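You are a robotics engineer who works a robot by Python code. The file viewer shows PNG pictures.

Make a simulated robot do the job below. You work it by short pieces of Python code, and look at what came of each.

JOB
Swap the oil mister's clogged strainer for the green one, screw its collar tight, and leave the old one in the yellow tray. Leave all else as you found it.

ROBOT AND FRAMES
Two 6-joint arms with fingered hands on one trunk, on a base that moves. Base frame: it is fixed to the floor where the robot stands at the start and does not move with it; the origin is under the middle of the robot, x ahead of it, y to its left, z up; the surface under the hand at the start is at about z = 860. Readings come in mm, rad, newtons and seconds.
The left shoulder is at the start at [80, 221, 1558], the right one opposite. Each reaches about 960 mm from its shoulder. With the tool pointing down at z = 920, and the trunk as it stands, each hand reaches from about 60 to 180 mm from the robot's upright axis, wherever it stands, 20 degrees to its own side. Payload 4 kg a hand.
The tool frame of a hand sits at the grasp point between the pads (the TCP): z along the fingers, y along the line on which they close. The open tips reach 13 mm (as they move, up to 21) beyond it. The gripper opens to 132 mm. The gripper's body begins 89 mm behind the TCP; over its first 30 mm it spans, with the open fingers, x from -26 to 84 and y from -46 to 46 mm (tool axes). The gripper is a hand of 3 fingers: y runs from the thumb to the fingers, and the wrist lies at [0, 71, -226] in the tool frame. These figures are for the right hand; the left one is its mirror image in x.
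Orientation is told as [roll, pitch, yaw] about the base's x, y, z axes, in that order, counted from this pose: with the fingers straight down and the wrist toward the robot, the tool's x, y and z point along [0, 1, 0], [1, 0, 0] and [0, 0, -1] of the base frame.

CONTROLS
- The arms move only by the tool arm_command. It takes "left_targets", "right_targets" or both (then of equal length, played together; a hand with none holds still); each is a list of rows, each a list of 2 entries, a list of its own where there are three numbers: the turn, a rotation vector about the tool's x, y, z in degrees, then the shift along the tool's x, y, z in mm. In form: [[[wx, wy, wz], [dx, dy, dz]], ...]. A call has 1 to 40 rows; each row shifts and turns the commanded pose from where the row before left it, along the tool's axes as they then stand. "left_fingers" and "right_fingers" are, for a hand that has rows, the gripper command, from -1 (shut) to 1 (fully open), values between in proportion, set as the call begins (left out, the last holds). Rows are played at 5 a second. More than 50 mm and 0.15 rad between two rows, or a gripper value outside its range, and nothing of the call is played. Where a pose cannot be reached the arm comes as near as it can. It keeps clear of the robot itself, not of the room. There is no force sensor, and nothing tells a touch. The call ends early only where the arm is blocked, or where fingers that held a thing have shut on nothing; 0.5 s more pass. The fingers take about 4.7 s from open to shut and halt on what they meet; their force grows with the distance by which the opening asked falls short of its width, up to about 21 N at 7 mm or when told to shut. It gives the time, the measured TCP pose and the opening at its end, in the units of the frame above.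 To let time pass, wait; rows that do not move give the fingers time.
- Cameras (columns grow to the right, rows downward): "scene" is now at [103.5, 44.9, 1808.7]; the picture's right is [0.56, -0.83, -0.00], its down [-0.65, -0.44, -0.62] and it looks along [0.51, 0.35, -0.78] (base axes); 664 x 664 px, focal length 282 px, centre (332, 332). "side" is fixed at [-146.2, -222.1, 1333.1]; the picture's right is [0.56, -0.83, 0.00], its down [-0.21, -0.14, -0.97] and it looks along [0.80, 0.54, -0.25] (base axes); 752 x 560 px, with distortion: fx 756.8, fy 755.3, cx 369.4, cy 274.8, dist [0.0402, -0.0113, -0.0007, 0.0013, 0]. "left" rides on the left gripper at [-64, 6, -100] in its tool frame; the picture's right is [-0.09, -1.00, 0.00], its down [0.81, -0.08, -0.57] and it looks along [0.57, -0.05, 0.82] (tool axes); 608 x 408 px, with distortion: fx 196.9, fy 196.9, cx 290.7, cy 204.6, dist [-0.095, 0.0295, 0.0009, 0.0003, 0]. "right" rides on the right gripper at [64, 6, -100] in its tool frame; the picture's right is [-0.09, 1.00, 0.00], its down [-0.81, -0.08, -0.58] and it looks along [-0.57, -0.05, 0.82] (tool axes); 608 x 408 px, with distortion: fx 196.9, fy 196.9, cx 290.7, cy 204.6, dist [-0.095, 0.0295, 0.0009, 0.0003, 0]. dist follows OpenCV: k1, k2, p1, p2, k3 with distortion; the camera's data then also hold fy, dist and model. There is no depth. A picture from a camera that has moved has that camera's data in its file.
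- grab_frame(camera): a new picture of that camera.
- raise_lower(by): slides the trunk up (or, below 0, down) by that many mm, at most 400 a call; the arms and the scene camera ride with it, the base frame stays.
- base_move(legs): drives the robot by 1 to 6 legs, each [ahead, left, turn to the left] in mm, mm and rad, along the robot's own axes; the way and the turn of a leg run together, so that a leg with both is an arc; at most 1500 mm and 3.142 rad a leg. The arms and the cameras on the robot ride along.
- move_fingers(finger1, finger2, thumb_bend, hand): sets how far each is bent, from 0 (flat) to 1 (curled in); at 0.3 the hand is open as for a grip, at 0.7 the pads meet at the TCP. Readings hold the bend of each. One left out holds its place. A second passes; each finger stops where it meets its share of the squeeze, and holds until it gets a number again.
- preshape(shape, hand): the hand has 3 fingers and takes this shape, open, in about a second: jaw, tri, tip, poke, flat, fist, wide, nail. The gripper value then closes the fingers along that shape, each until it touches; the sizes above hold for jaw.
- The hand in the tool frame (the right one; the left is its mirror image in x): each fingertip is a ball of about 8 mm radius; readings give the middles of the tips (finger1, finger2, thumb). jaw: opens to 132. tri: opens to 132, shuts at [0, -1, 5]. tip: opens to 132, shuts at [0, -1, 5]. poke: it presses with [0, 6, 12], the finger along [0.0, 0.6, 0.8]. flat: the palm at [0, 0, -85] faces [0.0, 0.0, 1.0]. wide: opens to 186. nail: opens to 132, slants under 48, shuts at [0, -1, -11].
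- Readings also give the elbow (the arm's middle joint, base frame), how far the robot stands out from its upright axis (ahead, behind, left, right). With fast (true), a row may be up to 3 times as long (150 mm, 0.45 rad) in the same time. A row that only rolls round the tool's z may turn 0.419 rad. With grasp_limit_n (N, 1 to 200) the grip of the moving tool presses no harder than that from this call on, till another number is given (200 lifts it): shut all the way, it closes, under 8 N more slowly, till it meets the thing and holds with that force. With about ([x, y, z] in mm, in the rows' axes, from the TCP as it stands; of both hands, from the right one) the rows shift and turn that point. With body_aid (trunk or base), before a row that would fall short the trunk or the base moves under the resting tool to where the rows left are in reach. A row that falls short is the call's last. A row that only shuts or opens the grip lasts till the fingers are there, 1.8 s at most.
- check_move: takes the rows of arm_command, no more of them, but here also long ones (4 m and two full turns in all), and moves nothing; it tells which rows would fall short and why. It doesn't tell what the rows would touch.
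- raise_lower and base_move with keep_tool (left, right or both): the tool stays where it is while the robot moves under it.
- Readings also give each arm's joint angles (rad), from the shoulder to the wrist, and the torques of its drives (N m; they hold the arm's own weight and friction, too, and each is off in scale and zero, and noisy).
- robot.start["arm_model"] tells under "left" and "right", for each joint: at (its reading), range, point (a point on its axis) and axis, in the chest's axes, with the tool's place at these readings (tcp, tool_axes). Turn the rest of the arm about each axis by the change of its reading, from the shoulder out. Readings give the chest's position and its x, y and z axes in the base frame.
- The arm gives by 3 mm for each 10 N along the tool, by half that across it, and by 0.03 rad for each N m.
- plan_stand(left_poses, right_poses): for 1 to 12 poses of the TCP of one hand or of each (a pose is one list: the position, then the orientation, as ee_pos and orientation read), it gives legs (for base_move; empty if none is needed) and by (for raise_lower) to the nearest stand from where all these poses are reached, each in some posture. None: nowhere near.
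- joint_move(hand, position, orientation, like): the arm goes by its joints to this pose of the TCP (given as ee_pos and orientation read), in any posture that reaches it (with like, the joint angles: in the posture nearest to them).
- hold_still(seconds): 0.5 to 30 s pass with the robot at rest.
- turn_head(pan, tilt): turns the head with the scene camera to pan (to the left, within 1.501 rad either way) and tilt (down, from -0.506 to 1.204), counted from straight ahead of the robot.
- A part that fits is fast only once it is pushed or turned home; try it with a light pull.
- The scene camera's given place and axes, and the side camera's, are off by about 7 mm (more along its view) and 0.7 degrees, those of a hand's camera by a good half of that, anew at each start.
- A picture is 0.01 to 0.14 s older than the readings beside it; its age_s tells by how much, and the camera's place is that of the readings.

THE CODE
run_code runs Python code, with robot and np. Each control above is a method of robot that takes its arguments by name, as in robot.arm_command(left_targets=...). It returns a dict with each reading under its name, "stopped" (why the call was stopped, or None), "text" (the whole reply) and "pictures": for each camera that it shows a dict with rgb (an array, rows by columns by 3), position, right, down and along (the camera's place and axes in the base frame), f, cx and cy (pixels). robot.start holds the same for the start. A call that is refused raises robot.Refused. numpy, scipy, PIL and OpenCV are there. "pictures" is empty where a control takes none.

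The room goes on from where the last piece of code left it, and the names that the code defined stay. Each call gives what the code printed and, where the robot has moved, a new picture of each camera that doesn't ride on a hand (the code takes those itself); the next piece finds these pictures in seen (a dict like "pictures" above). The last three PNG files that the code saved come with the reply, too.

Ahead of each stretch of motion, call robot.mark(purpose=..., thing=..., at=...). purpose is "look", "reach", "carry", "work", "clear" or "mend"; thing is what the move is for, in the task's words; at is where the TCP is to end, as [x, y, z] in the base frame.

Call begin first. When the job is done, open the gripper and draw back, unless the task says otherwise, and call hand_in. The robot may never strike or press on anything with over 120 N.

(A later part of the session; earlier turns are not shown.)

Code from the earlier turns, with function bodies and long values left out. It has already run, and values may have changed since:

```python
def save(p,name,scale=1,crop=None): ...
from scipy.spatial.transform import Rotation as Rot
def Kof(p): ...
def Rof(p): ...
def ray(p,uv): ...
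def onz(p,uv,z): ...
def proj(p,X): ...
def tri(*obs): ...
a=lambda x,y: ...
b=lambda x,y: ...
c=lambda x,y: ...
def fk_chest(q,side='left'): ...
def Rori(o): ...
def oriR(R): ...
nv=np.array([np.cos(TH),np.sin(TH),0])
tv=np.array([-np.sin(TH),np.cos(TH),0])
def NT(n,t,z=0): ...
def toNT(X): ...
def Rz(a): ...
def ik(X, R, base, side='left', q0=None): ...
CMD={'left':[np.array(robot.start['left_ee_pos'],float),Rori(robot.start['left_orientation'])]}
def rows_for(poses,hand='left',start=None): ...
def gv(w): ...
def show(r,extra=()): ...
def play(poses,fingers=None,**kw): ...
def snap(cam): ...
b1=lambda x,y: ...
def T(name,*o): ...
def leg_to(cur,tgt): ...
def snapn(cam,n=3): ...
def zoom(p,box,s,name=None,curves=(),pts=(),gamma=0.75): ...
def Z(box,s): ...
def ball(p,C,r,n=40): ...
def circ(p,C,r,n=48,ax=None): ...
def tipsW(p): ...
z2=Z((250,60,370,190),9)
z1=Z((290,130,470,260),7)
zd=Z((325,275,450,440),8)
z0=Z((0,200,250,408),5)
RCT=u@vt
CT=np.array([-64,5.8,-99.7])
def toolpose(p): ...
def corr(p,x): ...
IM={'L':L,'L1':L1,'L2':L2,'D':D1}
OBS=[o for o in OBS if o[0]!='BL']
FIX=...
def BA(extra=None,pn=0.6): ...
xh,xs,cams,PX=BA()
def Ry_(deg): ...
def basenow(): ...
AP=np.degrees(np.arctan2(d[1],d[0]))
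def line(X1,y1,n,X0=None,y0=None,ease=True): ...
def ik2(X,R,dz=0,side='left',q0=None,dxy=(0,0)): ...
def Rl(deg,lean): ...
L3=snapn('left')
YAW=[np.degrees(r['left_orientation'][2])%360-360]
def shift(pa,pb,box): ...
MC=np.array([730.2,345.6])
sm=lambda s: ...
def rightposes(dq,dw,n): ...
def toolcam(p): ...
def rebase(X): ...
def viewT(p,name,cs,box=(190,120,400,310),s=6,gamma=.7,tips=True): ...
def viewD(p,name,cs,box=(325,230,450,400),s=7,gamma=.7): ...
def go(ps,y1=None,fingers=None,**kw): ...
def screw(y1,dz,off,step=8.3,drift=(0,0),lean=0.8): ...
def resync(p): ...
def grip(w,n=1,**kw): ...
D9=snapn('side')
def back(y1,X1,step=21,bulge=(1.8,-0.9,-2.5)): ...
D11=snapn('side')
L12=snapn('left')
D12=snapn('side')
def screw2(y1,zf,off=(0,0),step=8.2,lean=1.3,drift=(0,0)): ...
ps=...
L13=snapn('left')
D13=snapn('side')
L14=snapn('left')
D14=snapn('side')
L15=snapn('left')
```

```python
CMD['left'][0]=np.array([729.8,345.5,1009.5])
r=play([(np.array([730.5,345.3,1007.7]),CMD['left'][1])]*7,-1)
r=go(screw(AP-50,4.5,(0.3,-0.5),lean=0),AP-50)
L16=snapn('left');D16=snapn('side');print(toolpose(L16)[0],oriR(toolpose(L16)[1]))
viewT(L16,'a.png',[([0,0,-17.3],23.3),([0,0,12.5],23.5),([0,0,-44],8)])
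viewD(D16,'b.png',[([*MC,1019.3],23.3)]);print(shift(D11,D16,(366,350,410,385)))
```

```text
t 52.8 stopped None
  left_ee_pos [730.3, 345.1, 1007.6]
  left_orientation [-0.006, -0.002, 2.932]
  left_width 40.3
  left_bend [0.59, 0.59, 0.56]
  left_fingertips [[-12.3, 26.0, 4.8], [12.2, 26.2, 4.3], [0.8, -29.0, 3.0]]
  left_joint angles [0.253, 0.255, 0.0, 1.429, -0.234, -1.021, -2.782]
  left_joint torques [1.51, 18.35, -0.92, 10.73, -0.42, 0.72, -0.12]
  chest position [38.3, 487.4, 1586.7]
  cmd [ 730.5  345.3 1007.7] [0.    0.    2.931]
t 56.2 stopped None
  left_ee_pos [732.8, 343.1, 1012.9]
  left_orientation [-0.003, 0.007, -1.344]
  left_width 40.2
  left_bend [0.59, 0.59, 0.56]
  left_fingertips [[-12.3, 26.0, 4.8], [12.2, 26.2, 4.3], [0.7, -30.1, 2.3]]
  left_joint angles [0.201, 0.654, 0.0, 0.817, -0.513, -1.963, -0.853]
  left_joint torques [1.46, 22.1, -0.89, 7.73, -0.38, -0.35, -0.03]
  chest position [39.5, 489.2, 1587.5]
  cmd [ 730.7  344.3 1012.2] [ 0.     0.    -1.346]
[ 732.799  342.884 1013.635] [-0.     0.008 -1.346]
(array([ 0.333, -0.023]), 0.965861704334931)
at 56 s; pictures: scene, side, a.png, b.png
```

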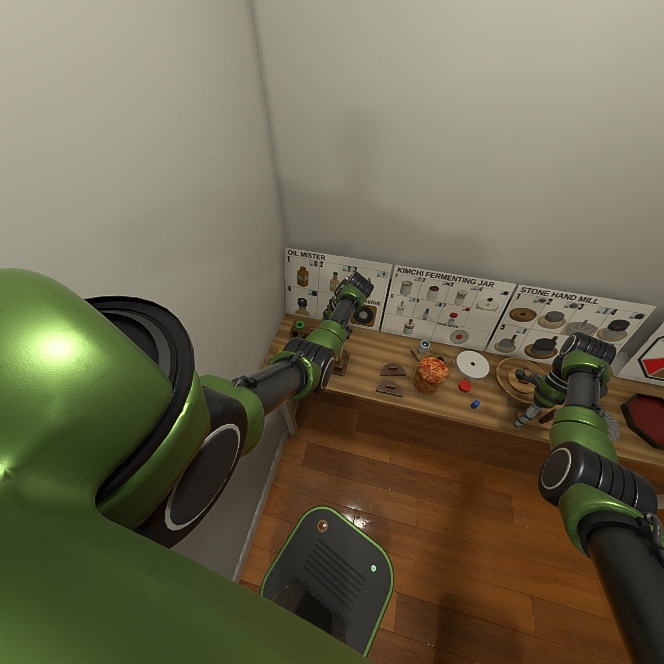

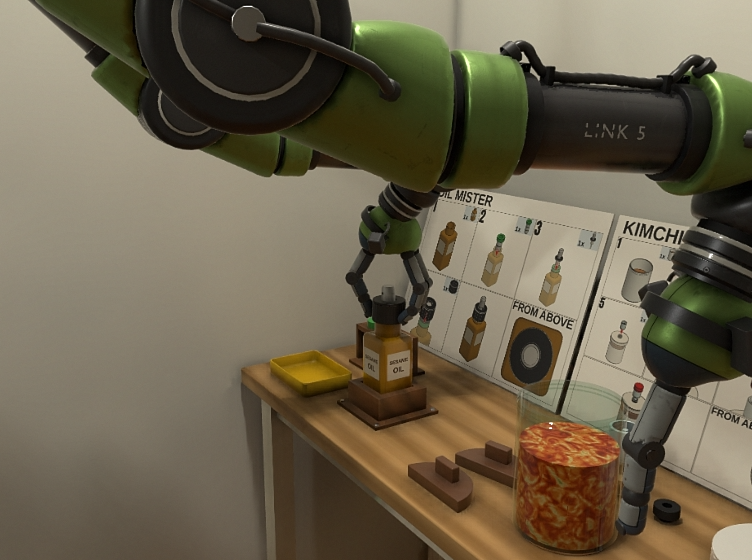

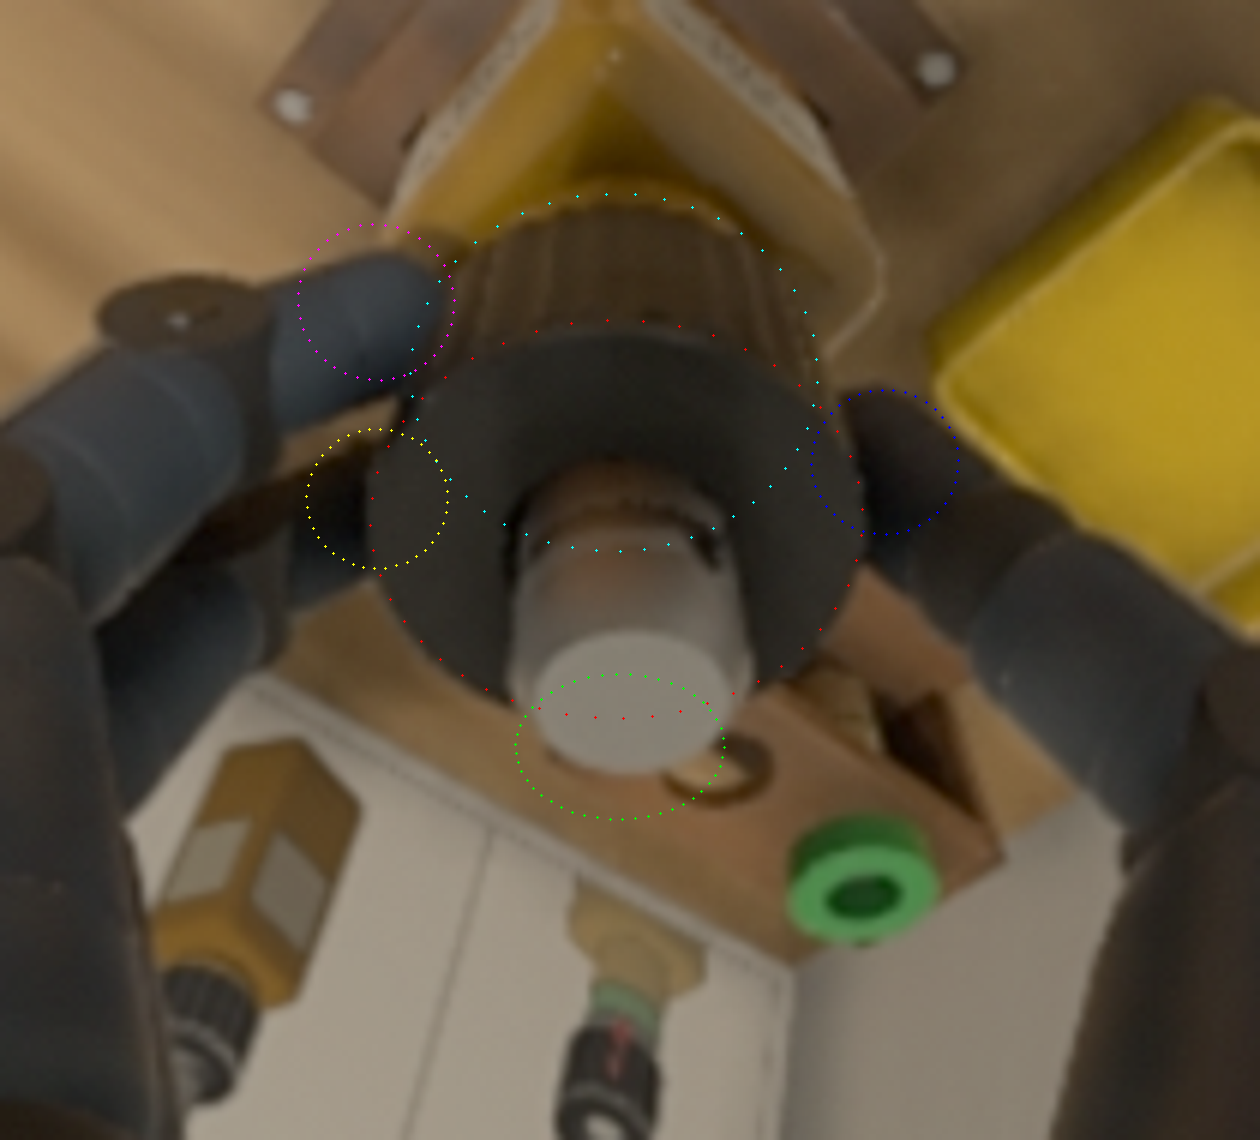

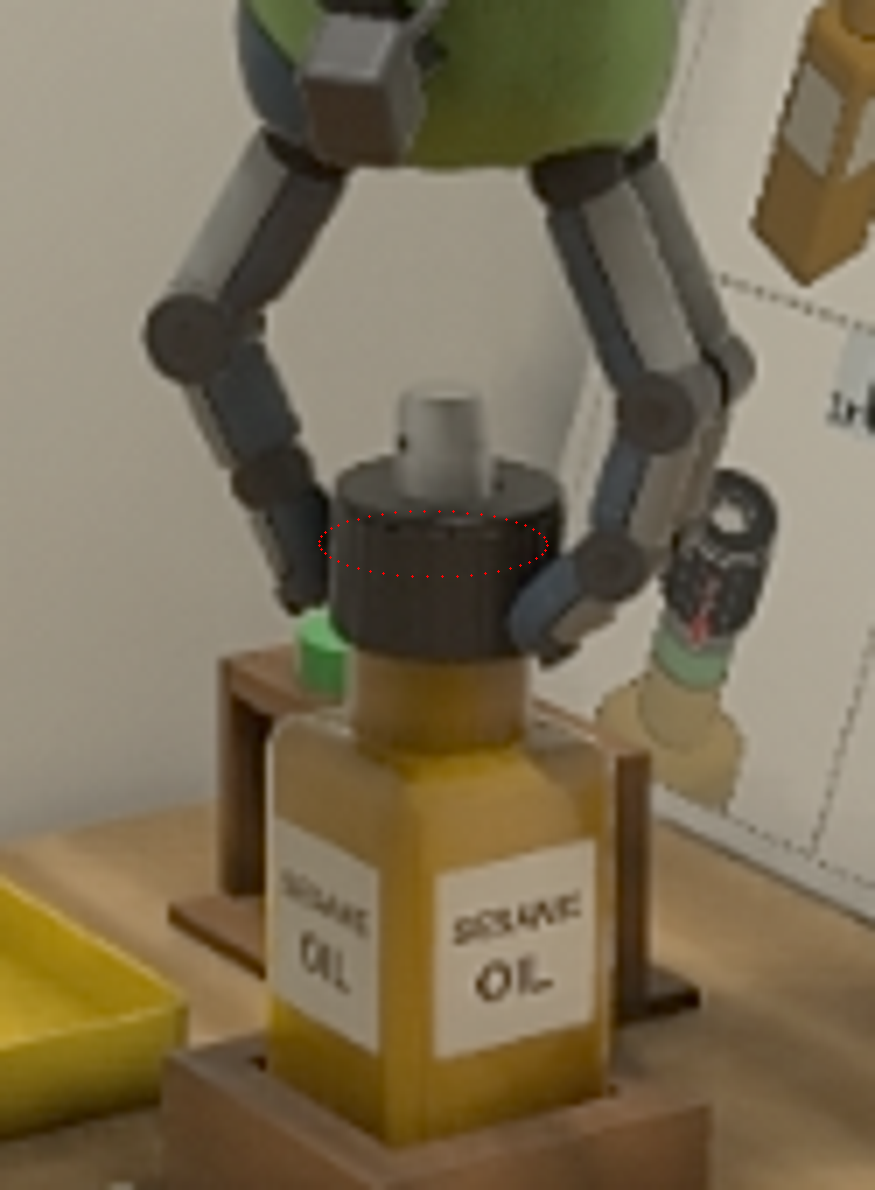

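```python
def meas(p):
    Xt,Rt=toolpose(p);return (Xt+p['ee'])/2,Rot.from_matrix([Rt,Rori(p['ori'])]).mean().as_matrix()
def resync(p,g=0.7):
    X,R=meas(p);o=oriR(R);YAW[0]=YAW[0]+((np.degrees(o[2])-YAW[0]+180)%360-180)
    CMD['left']=[X,Rori([o[0]*g,o[1]*g,o[2]])]
resync(L16)
X0=CMD['left'][0];y0=YAW[0];n=12;y1=AP-115
ps=[(np.r_[X0[:2]+(np.array([730.8,345.0])-X0[:2])*min(1,k/2),X0[2]+64*(k/n)**1.3],Ry_(y0+(y1-y0)*k/n)) for k in range(1,n+1)]
robot.mark(purpose='carry',thing="oil mister's collar",at=NT(490,478,876).tolist())
r=go(ps,y1)
L17=snapn('left');D17=snapn('side');print(toolpose(L17)[0],oriR(toolpose(L17)[1]))
viewT(L17,'a.png',[([0.5,0,-18.3],23.3),([0.5,0,11.5],23.5)],box=(190,70,400,290))
viewD(D17,'b.png',[([*MC,1051],8)],box=(335,215,440,400));print(shift(D11,D17,(366,350,410,385)));save(L17,'c.png',2)
```

```text
t 59.1 stopped None
  left_ee_pos [729.9, 346.8, 1076.5]
  left_orientation [0.006, 0.005, -2.478]
  left_width 40.3
  left_bend [0.59, 0.59, 0.56]
  left_fingertips [[-12.3, 26.0, 4.8], [12.2, 26.2, 4.3], [0.7, -30.1, 2.3]]
  left_joint angles [0.171, 0.377, 0.0, 1.454, -0.661, -1.571, -1.967]
  left_joint torques [1.8, 16.96, -1.22, 8.37, -0.62, 0.24, -0.1]
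  chest position [36.5, 488.6, 1587.3]
  cmd [ 730.8  345.  1077.3] [ 0.    0.   -2.48]
[ 730.11   346.962 1076.259] [ 0.007  0.005 -2.479]
(array([-0.092,  0.097]), 0.9780460846720004)
at 59 s; pictures: scene, side, a.png, b.png, c.png
```

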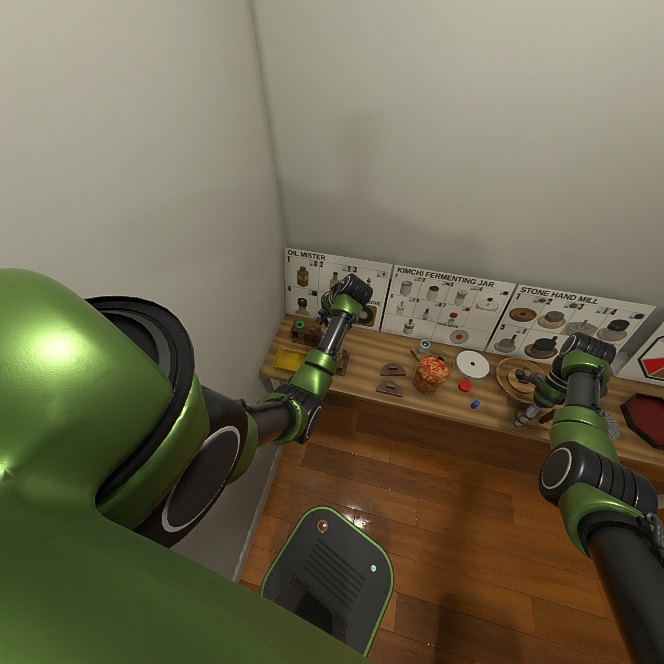

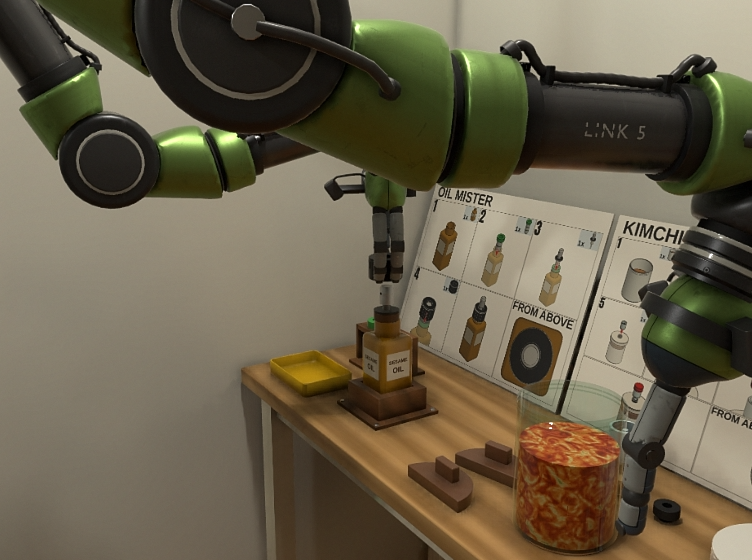

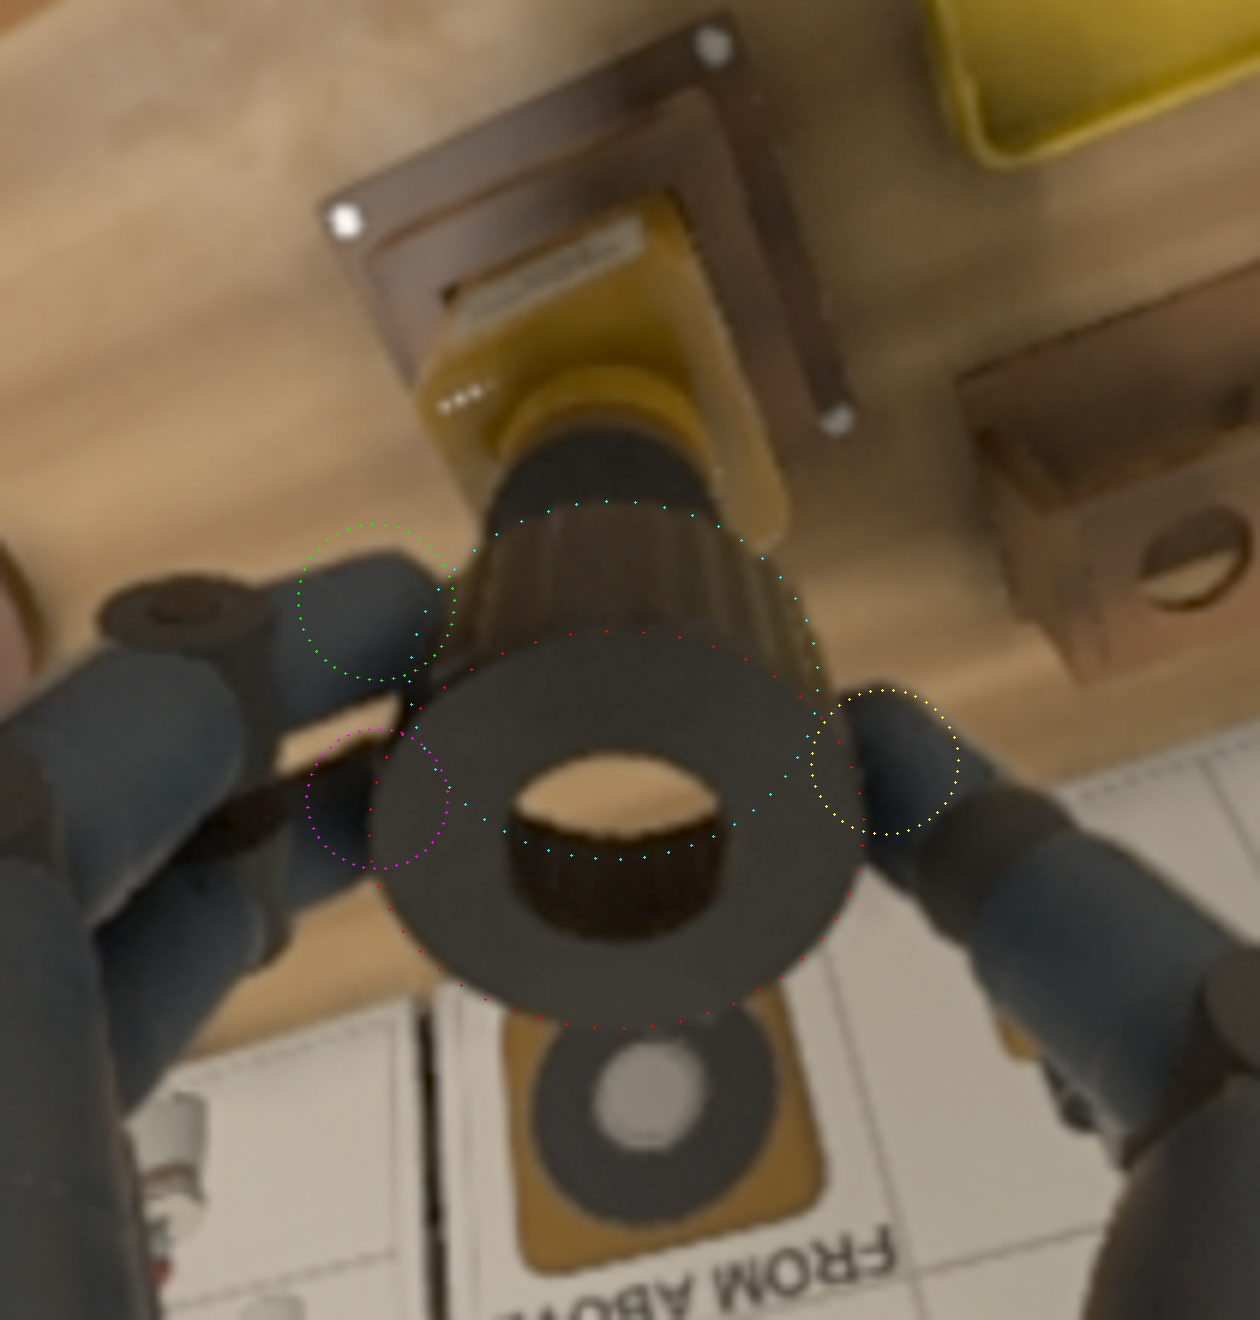

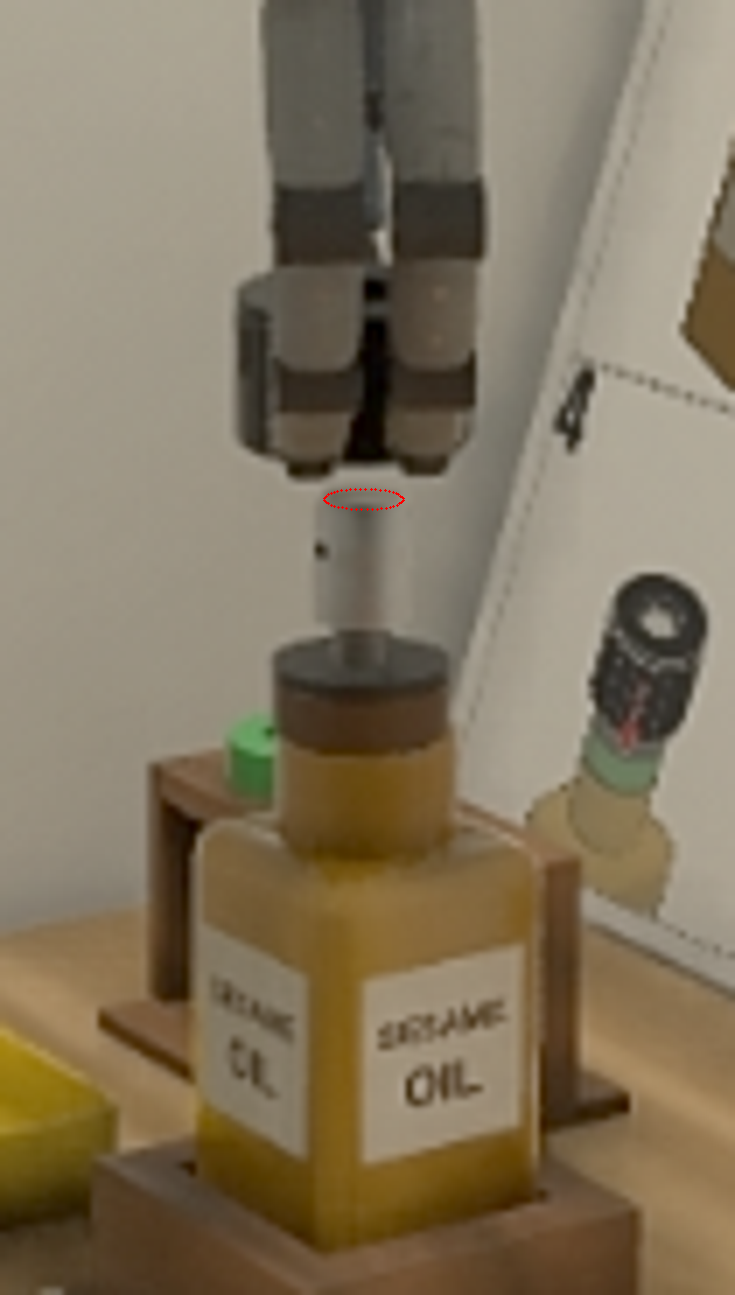

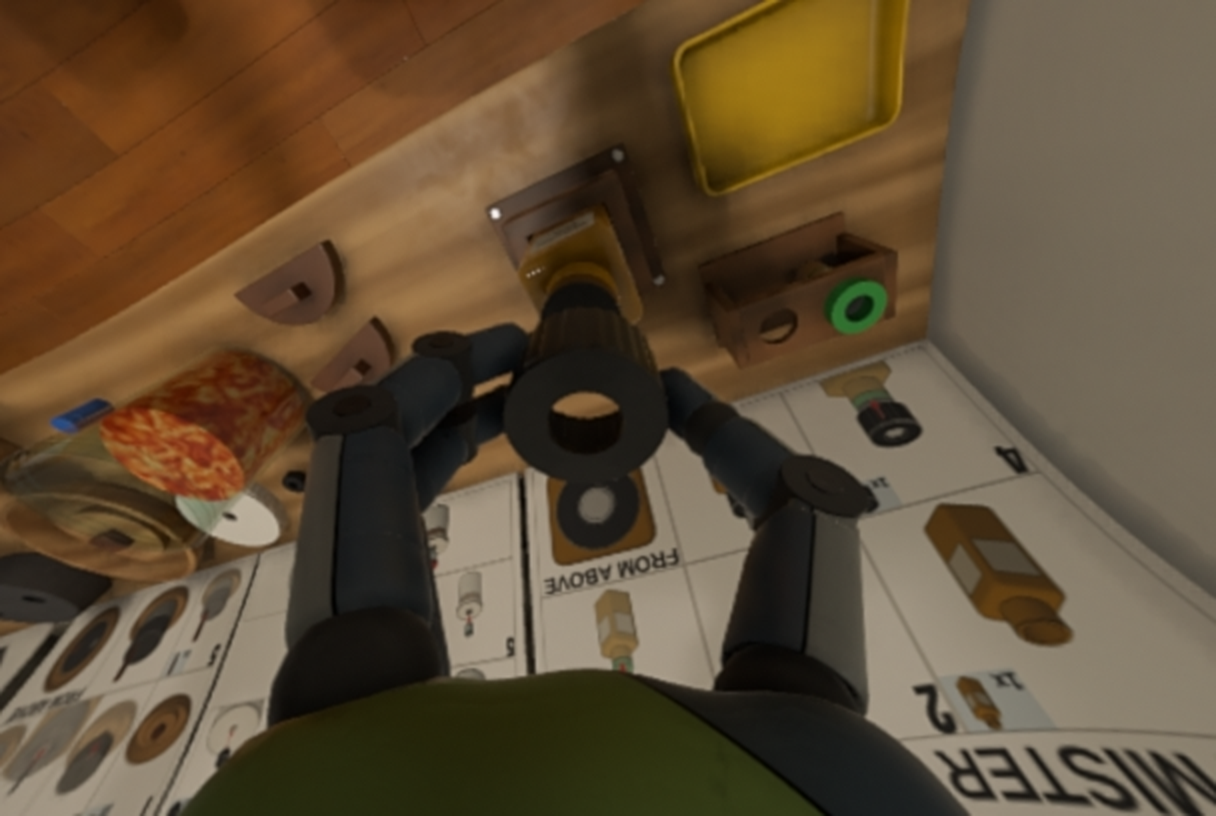

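```python
PX['BL']=PX['FL']+PX['BR']-PX['FR']
def blob(p,uv,rad=3.2):
    g=p['rgb'][:,:,2].astype(float);H,W=g.shape;u=np.array(uv,float)
    if not(8<u[0]<W-8 and 8<u[1]<H-8): return None
    yy,xx=np.mgrid[:H,:W]
    for _ in range(6):
        d=np.hypot(xx-u[0],yy-u[1]);ring=g[(d>rad+.3)&(d<rad+1.3)];m=d<rad;pk=g[m].max();bg=np.percentile(ring,70)
        if pk-ring.max()<10: 
            if _>2: return None
        w=np.clip(g[m]-(bg+.3*(pk-bg)),0,None)
        if w.sum()<=0: return None
        u=np.array([(xx[m]*w).sum(),(yy[m]*w).sum()])/w.sum()
    return u if np.linalg.norm(u-uv)<3 else None
def fused(p):
    X,R=meas(p);q=dict(p);q['position']=X+R@CT;q['right'],q['down'],q['along']=RCT@R.T;return q
def addscrews(k,p):
    IM[k]=fused(p);q=corr(IM[k],xh);o=[]
    for nm in ['FL','FR','BL','BR']:
        uv=proj(q,PX[nm])[0];u=blob(p,uv)
        if u is not None: OBS.append((nm,k,tuple(u)));o.append((nm,(u-uv).round(1).tolist()))
    print(k,o)
for k in ['L','L1','L2']: IM[k]=fused(globals()[k])
OBS.append(('BL','L2',z2(840,398)))
for i in [3,4,6,7,9,11,12,13,15,16,17]: addscrews('L%d'%i,globals()['L%d'%i])
zz=Z((190,120,400,310),6)
OBS+=[('G','L12',zz(861,911)),('G','L16',zz(864,896)),('G','L11',zz(1064,864)),('H','L6',zz(905,752)),('H','L11',zz(880,761))]
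zoom(L17,(340,95,480,195),9,'a.png');zoom(L3,(350,0,480,115),9,'b.png')
```

```text
L3 [('FL', [0.4, 1.2]), ('FR', [0.5, 0.7]), ('BL', [0.3, 1.2])]
L4 [('FL', [1.1, 2.1]), ('FR', [0.9, 0.7]), ('BL', [1.4, 1.4])]
L6 [('FL', [-1.0, 2.4]), ('BR', [-0.7, 2.2])]
L7 [('FL', [0.9, 0.1]), ('BL', [1.3, 0.2]), ('BR', [0.8, -0.3])]
L9 [('FL', [0.6, -0.1]), ('BL', [1.1, -0.1]), ('BR', [0.6, -0.5])]
L11 [('FL', [-0.9, 1.9]), ('FR', [-0.4, 2.7]), ('BR', [-0.0, 1.7])]
L12 [('FL', [-0.6, 2.3]), ('FR', [0.0, 2.9]), ('BR', [0.3, 2.0])]
L13 [('FL', [0.5, 0.7]), ('BL', [0.6, 0.4]), ('BR', [0.5, -0.0])]
L15 [('FL', [1.6, 1.6]), ('FR', [1.3, 0.2]), ('BL', [1.7, 1.2])]
L16 [('FL', [-1.1, 2.1]), ('BR', [-0.6, 2.6])]
L17 [('FL', [0.4, 2.3]), ('FR', [0.9, 1.9]), ('BL', [0.4, 1.4])]
at 59 s; pictures: a.png, b.png
```

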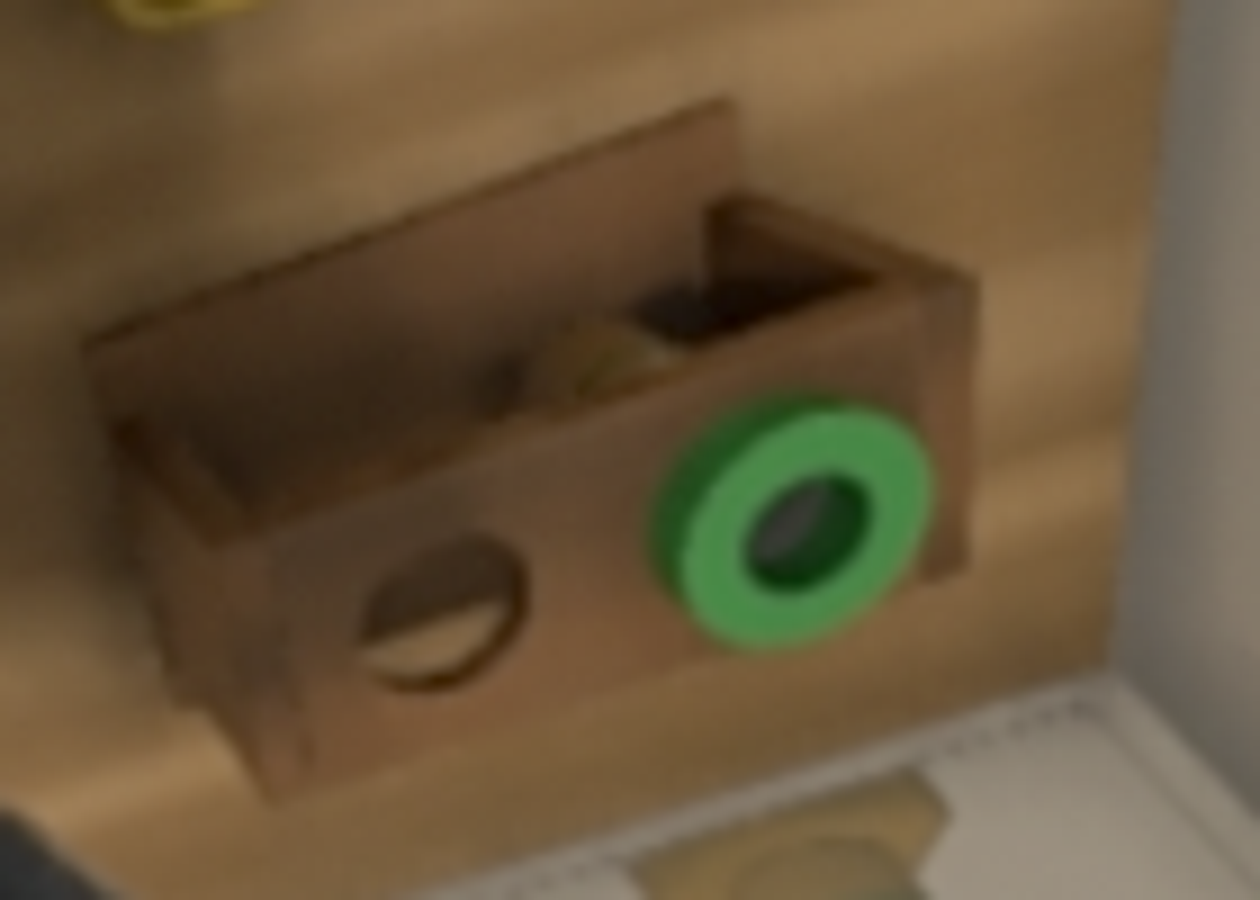

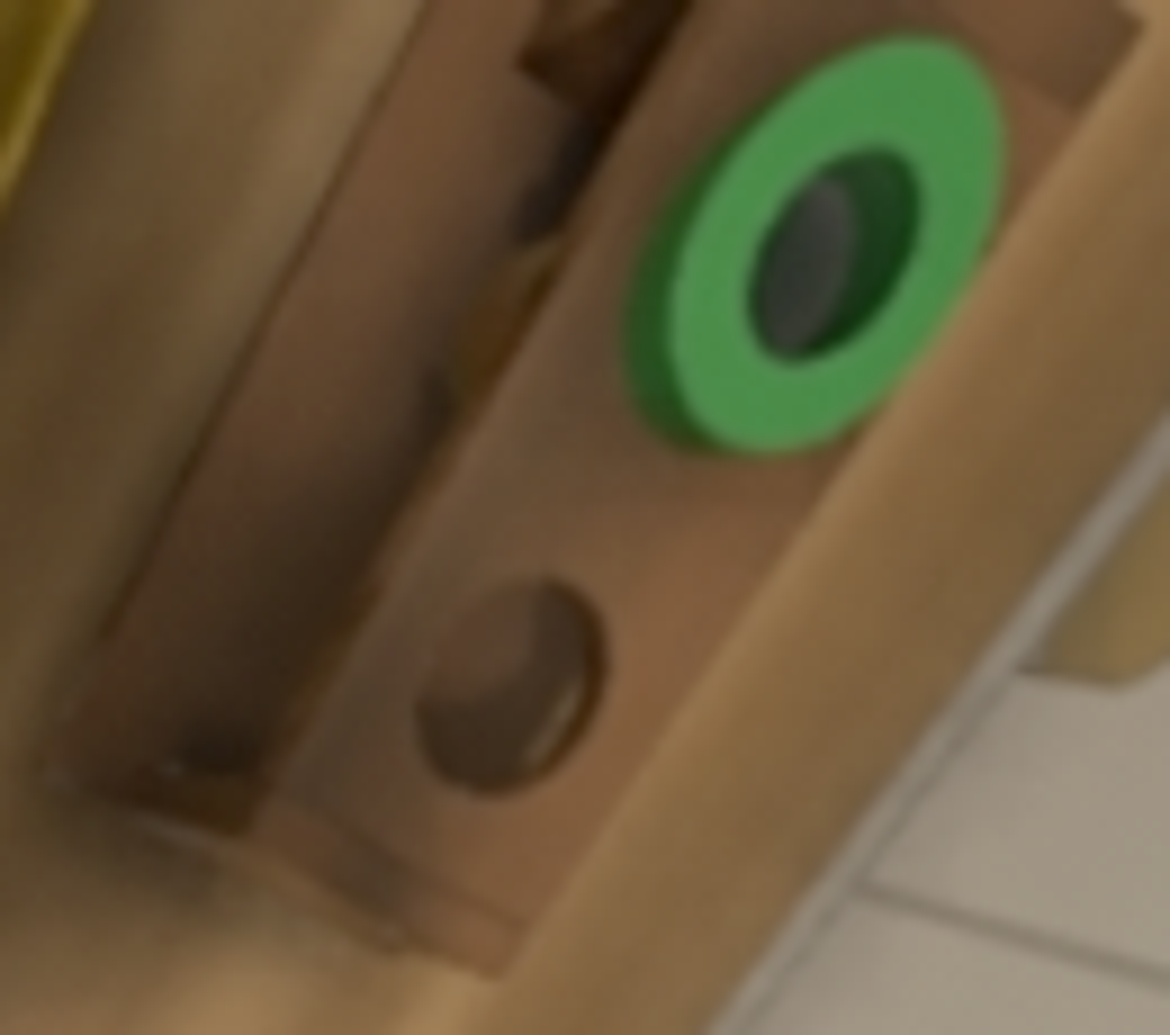

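```python
za=Z((340,95,480,195),9);zb=Z((350,0,480,115),9);zc=Z((335,215,440,400),7)
OBS=[o for o in OBS if not(o[1]=='L2' and o[0] in 'GH')]
OBS+=[('G','L17',za(808,533)),('H','L17',za(442,612)),('G','L3',zb(835,256)),('H','L3',zb(511,686)),
('RTL','L17',za(980,287)),('RTL','D',zd(250,397)),('RTL','L12',zz(1005,878)),('RTL','L16',zz(1007,860)),('RTL','L1',z1(1177,396)),
('RBR','L17',za(275,805)),('RBR','L3',zb(497,980)),('RBR','D',zd(746,497)),('RBR','L',z0(255,412)),
('TC','L1',c(973,99)),('TC','L6',c(1015,286)),('TC','D',b(4,597))]
X17,R17=meas(L17)
FIX+=[('D',zc(311,432),X17+R17@np.array([-12,26,4.6])),('D',zc(424,428),X17+R17@np.array([12,26,4.6]))]
xh,xs,cams,PX=BA()
print('plate centre',(PX['FL']+PX['BR']+PX['FR']+PX['BL'])/4)
def atxy(p,uv,XY):
    o,v=ray(p,uv);s=((np.array(XY[:2])-o[:2])@v[:2])/(v[:2]@v[:2]);return o+s*v
Dc=cams['D'];corner=PX['FR']+(-nv-tv)*4.5
print('plate corner bottom',atxy(Dc,zd(405,1246),corner))
vd=np.r_[MC,0]-Dc['position'];vd[2]=0;vd/=np.linalg.norm(vd);rd=np.array([vd[1],-vd[0],0])
for nm,uv,rr in [('pump top',(362,499),0),('head bottom',(362,632),9.7),('flange top c',(362,662),0),('flange bottom',(362,701),18),('strainer bottom',(362,756),18),('nail',(311,478),27),('collar bottom',(365,462),23.5)]:
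    print(nm,atxy(Dc,zc(*uv),np.r_[MC,0]-vd*rr))
print(X17)
print('weights',[toNT(onz(cams['L17'],c(*u),866)).round() for u in [(328,241),(343,275),(378,318),(393,345)]])
print('tray',[toNT(onz(cams['L6'],c(*u),882)).round() for u in [(808,213),(958,303),(858,408),(720,340)]])
```

```text
hand [ -1.093   1.314 -10.453   0.002  -0.002  -0.005] [0.671 0.901 1.238 0.002 0.003 0.003]
side [-0.18   1.239  0.046 -0.004  0.004 -0.003]
max res 0.9285196475538555 rms 0.24554899729645874
BL [796.  369.9 865.6] [580.6 658.3 865.6] [0.7 0.6 3.2]
BR [756.2 280.8 866.8] [580.  560.7 866.8] [0.4 0.5 1.4]
FL [706.5 409.6 866.7] [482.7 658.7 866.7] [0.4 0.4 1.4]
FR [667.  320.5 866.7] [482.3 561.2 866.7] [0.4 0.4 1.3]
G [881.8 460.3 939.4] [623.  775.5 939.4] [1.1 0.8 1.5]
H [860.9 414.1 927.1] [622.3 724.9 927.1] [0.9 0.7 1.5]
PT [ 731.8  345.2 1050.6] [ 531.7  609.9 1050.6] [0.6 0.6 1.2]
RBR [869.6 374.6 927.4] [646.1 692.2 927.4] [0.9 0.8 1.4]
RTL [872.7 499.6 927.5] [598.8 807.8 927.5] [1.5 1.1 1.9]
TC [734.6 643.5 860.4] [414.6 884.2 860.4] [1.4 1.5 2.2]
plate centre [731.422 345.191 866.468]
plate corner bottom [660.898 318.394 861.457]
pump top [ 730.471  345.181 1050.993]
head bottom [ 722.344  339.885 1025.522]
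flange top c [ 730.493  345.147 1016.207]
flange bottom [ 715.384  335.364 1013.389]
strainer bottom [ 715.39   335.354 1001.689]
nail [ 702.217  338.971 1062.591]
collar bottom [ 711.058  331.924 1064.959]
[ 730.005  346.881 1076.38 ]
weights [array([444., 430., 866.]), array([470., 423., 866.]), array([513., 425., 866.]), array([539., 421., 866.])]
tray [array([443., 708., 882.]), array([441., 835., 882.]), array([531., 837., 882.]), array([529., 707., 882.])]
at 59 s; pictures: none, as the robot has not moved
```

```python
MC=np.array([731.2,345.2]);HC=PX['H'][:2].copy();GC=PX['G'][:2].copy()
def arc(X1,y1,n,lat=(0,1),ver=(0,1),yw=(0,1),up=None):
    # up=(ztop,(a,b),(c,d)): rise to ztop over a..b, sink to the goal over c..d
    X0=CMD['left'][0];y0=YAW[0];X1=np.array(X1,float);out=[];g=lambda s,ab:sm((s-ab[0])/(ab[1]-ab[0]))
    for k in range(1,n+1):
        s=k/n
        z=X0[2]+(X1[2]-X0[2])*g(s,ver) if up is None else X0[2]+(up[0]-X0[2])*g(s,up[1])+(X1[2]-up[0])*g(s,up[2])
        out.append((np.r_[X0[:2]+(X1-X0)[:2]*g(s,lat),z],Ry_(y0+(y1-y0)*g(s,yw))))
    return out
resync(L17)
CS=NT(490,493,881)
robot.mark(purpose='carry',thing="oil mister's collar",at=NT(490,493,875).tolist())
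r=go(arc(CS,-146,16,lat=(0,.62),ver=(.24,1)),-146)
L18=snapn('left');D18=snapn('side');print(meas(L18)[0],oriR(meas(L18)[1]))
viewD(D18,'b.png',[([*CS[:2],861],23.5)],box=(370,330,490,460),s=8);save(L18,'c.png',2)
```

```text
t 62.8 stopped None
  left_ee_pos [645.4, 252.4, 881.5]
  left_orientation [-0.006, -0.001, -2.543]
  left_width 40.3
  left_bend [0.59, 0.59, 0.56]
  left_fingertips [[-12.3, 26.0, 4.8], [12.2, 26.2, 4.3], [0.7, -30.1, 2.3]]
  left_joint angles [-0.072, 0.483, 0.0, 0.702, -0.75, -1.196, -1.415]
  left_joint torques [1.43, 19.22, -1.12, 6.82, -0.8, -0.07, -0.03]
  chest position [38.0, 488.6, 1586.8]
  cmd [646.7 254.9 881. ] [ 0.     0.    -2.548]
[645.115 252.599 881.248] [-0.005 -0.002 -2.544]
at 63 s; pictures: scene, side, b.png, c.png
```

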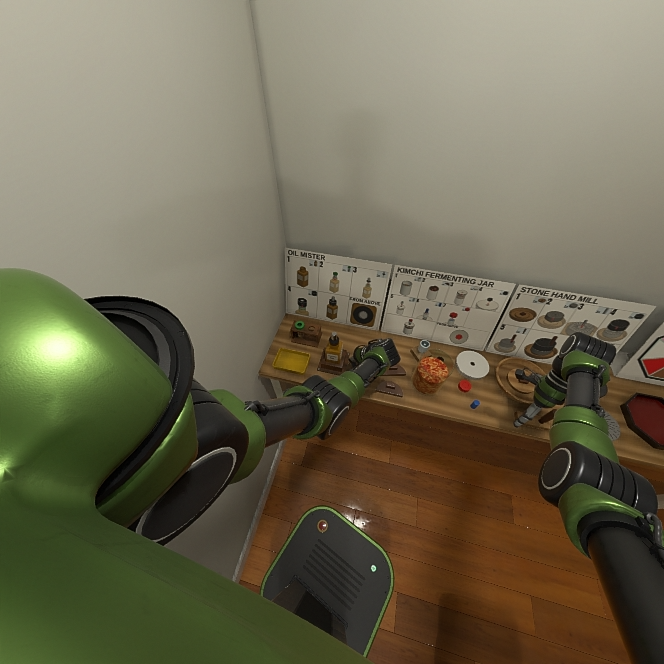

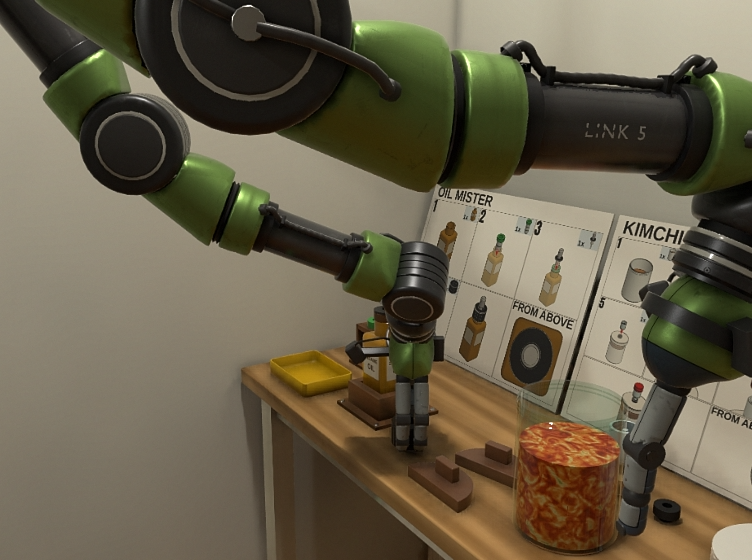

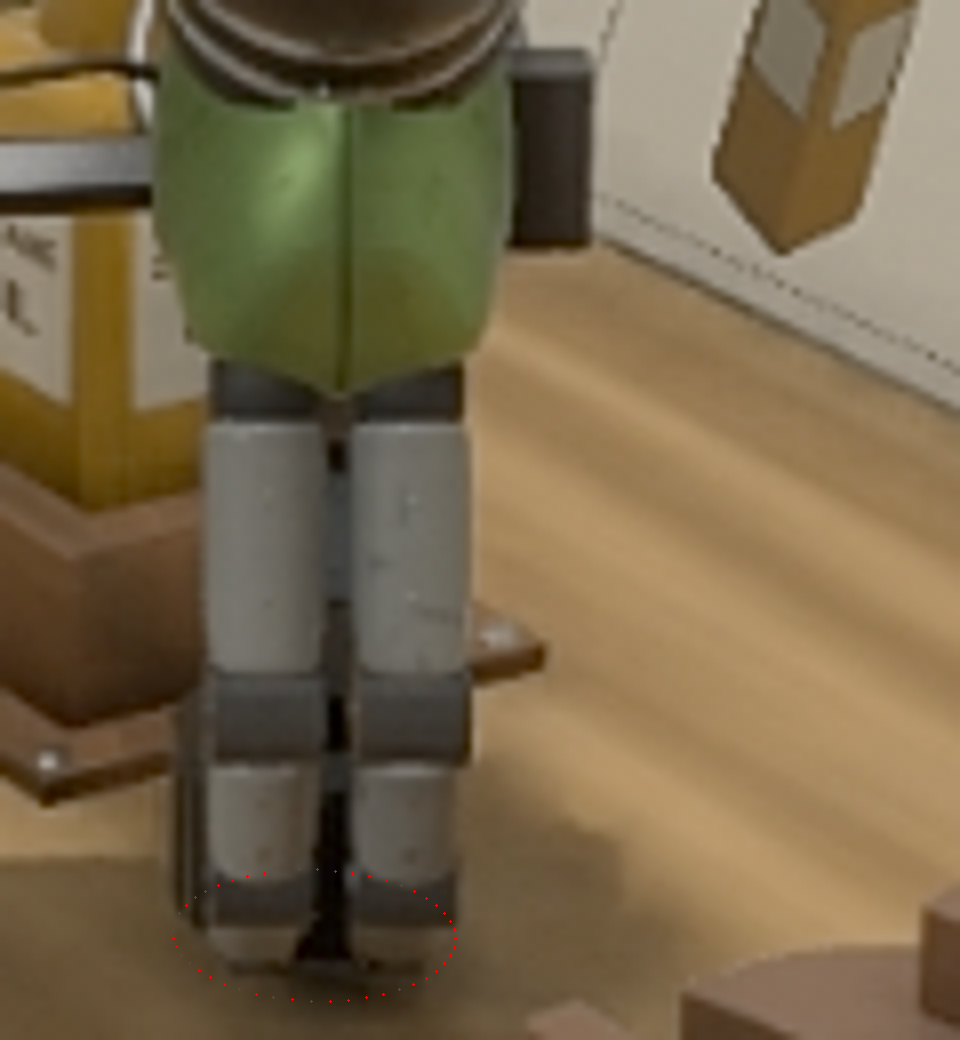

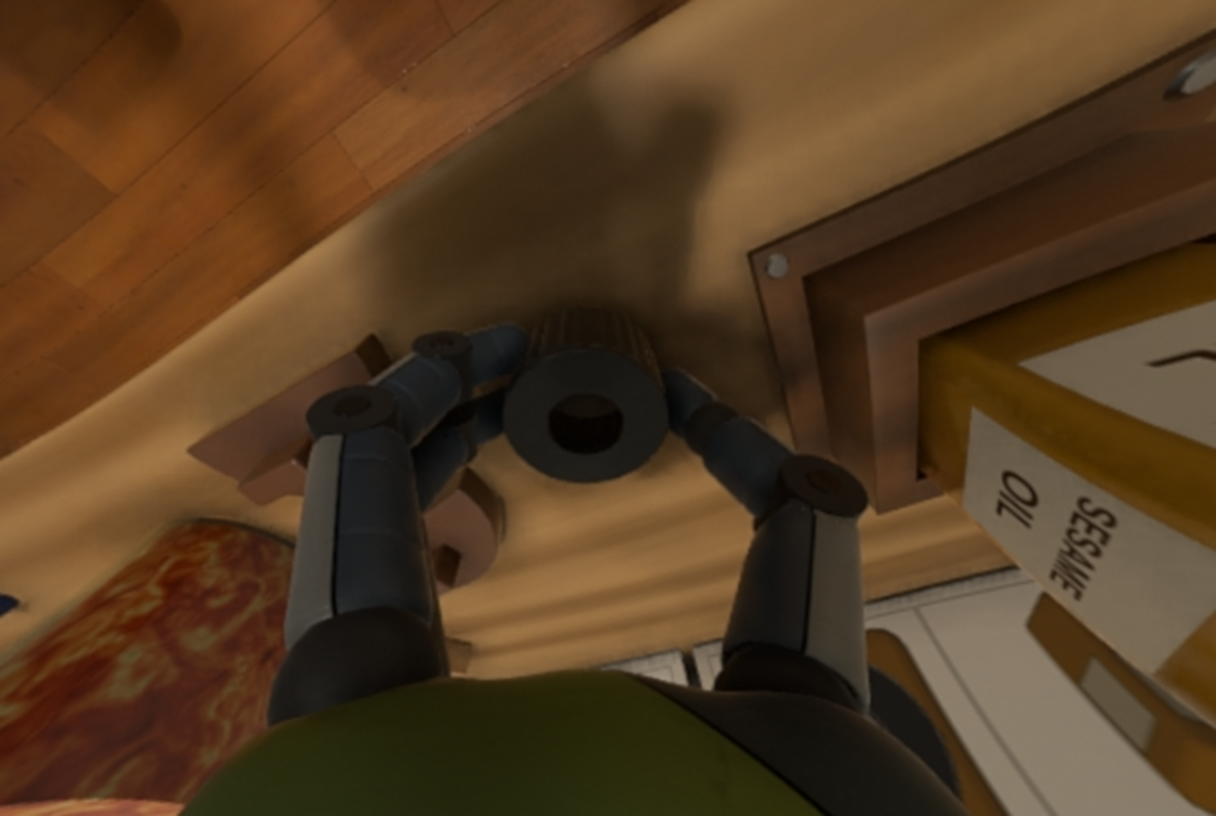

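```python
def cal(p): return corr(fused(p),xh)
print('screw z',atxy(cal(L18),c(777,265),PX['FR']),atxy(cal(L18),c(1200,72),PX['FL']))
resync(L18,0.5)
r=go(line(CMD['left'][0]+[0,0,-6.3],YAW[0],3))
robot.mark(purpose='clear',thing="oil mister's collar",at=[645,253,930])
grip(57)
L19=snapn('left');print(meas(L19)[0]);viewT(L19,'a.png',[([0.5,0,-15.8],23.3),([0.5,0,14],23.5)])
```

```text
screw z [667.055 320.159 868.031] [706.912 409.136 867.361]
t 64.5 stopped None
  left_ee_pos [645.3, 253.0, 874.6]
  left_orientation [-0.001, 0.002, -2.543]
  left_width 39.8
  left_bend [0.6, 0.6, 0.57]
  left_fingertips [[-12.4, 25.0, 4.8], [12.4, 24.8, 4.6], [0.6, -29.8, 3.7]]
  left_joint angles [-0.073, 0.496, 0.0, 0.658, -0.766, -1.171, -1.384]
  left_joint torques [1.42, 18.96, -1.18, 7.05, -0.7, -0.03, -0.03]
  chest position [37.9, 488.7, 1586.8]
  cmd [645.1 252.6 874.9] [ 0.     0.    -2.544]
t 65.6 stopped None
  left_ee_pos [645.6, 252.8, 874.8]
  left_orientation [-0.001, 0.001, -2.544]
  left_width 57.3
  left_bend [0.53, 0.53, 0.52]
  left_fingertips [[-11.1, 35.9, 5.2], [11.2, 35.7, 4.8], [0.0, -38.4, 3.6]]
  left_joint angles [-0.073, 0.496, 0.0, 0.658, -0.766, -1.171, -1.384]
  left_joint torques [1.28, 18.67, -1.28, 7.06, -0.66, -0.16, -0.07]
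  chest position [37.9, 488.7, 1586.8]
[645.446 252.991 875.202]
at 66 s; pictures: scene, side, a.png
```

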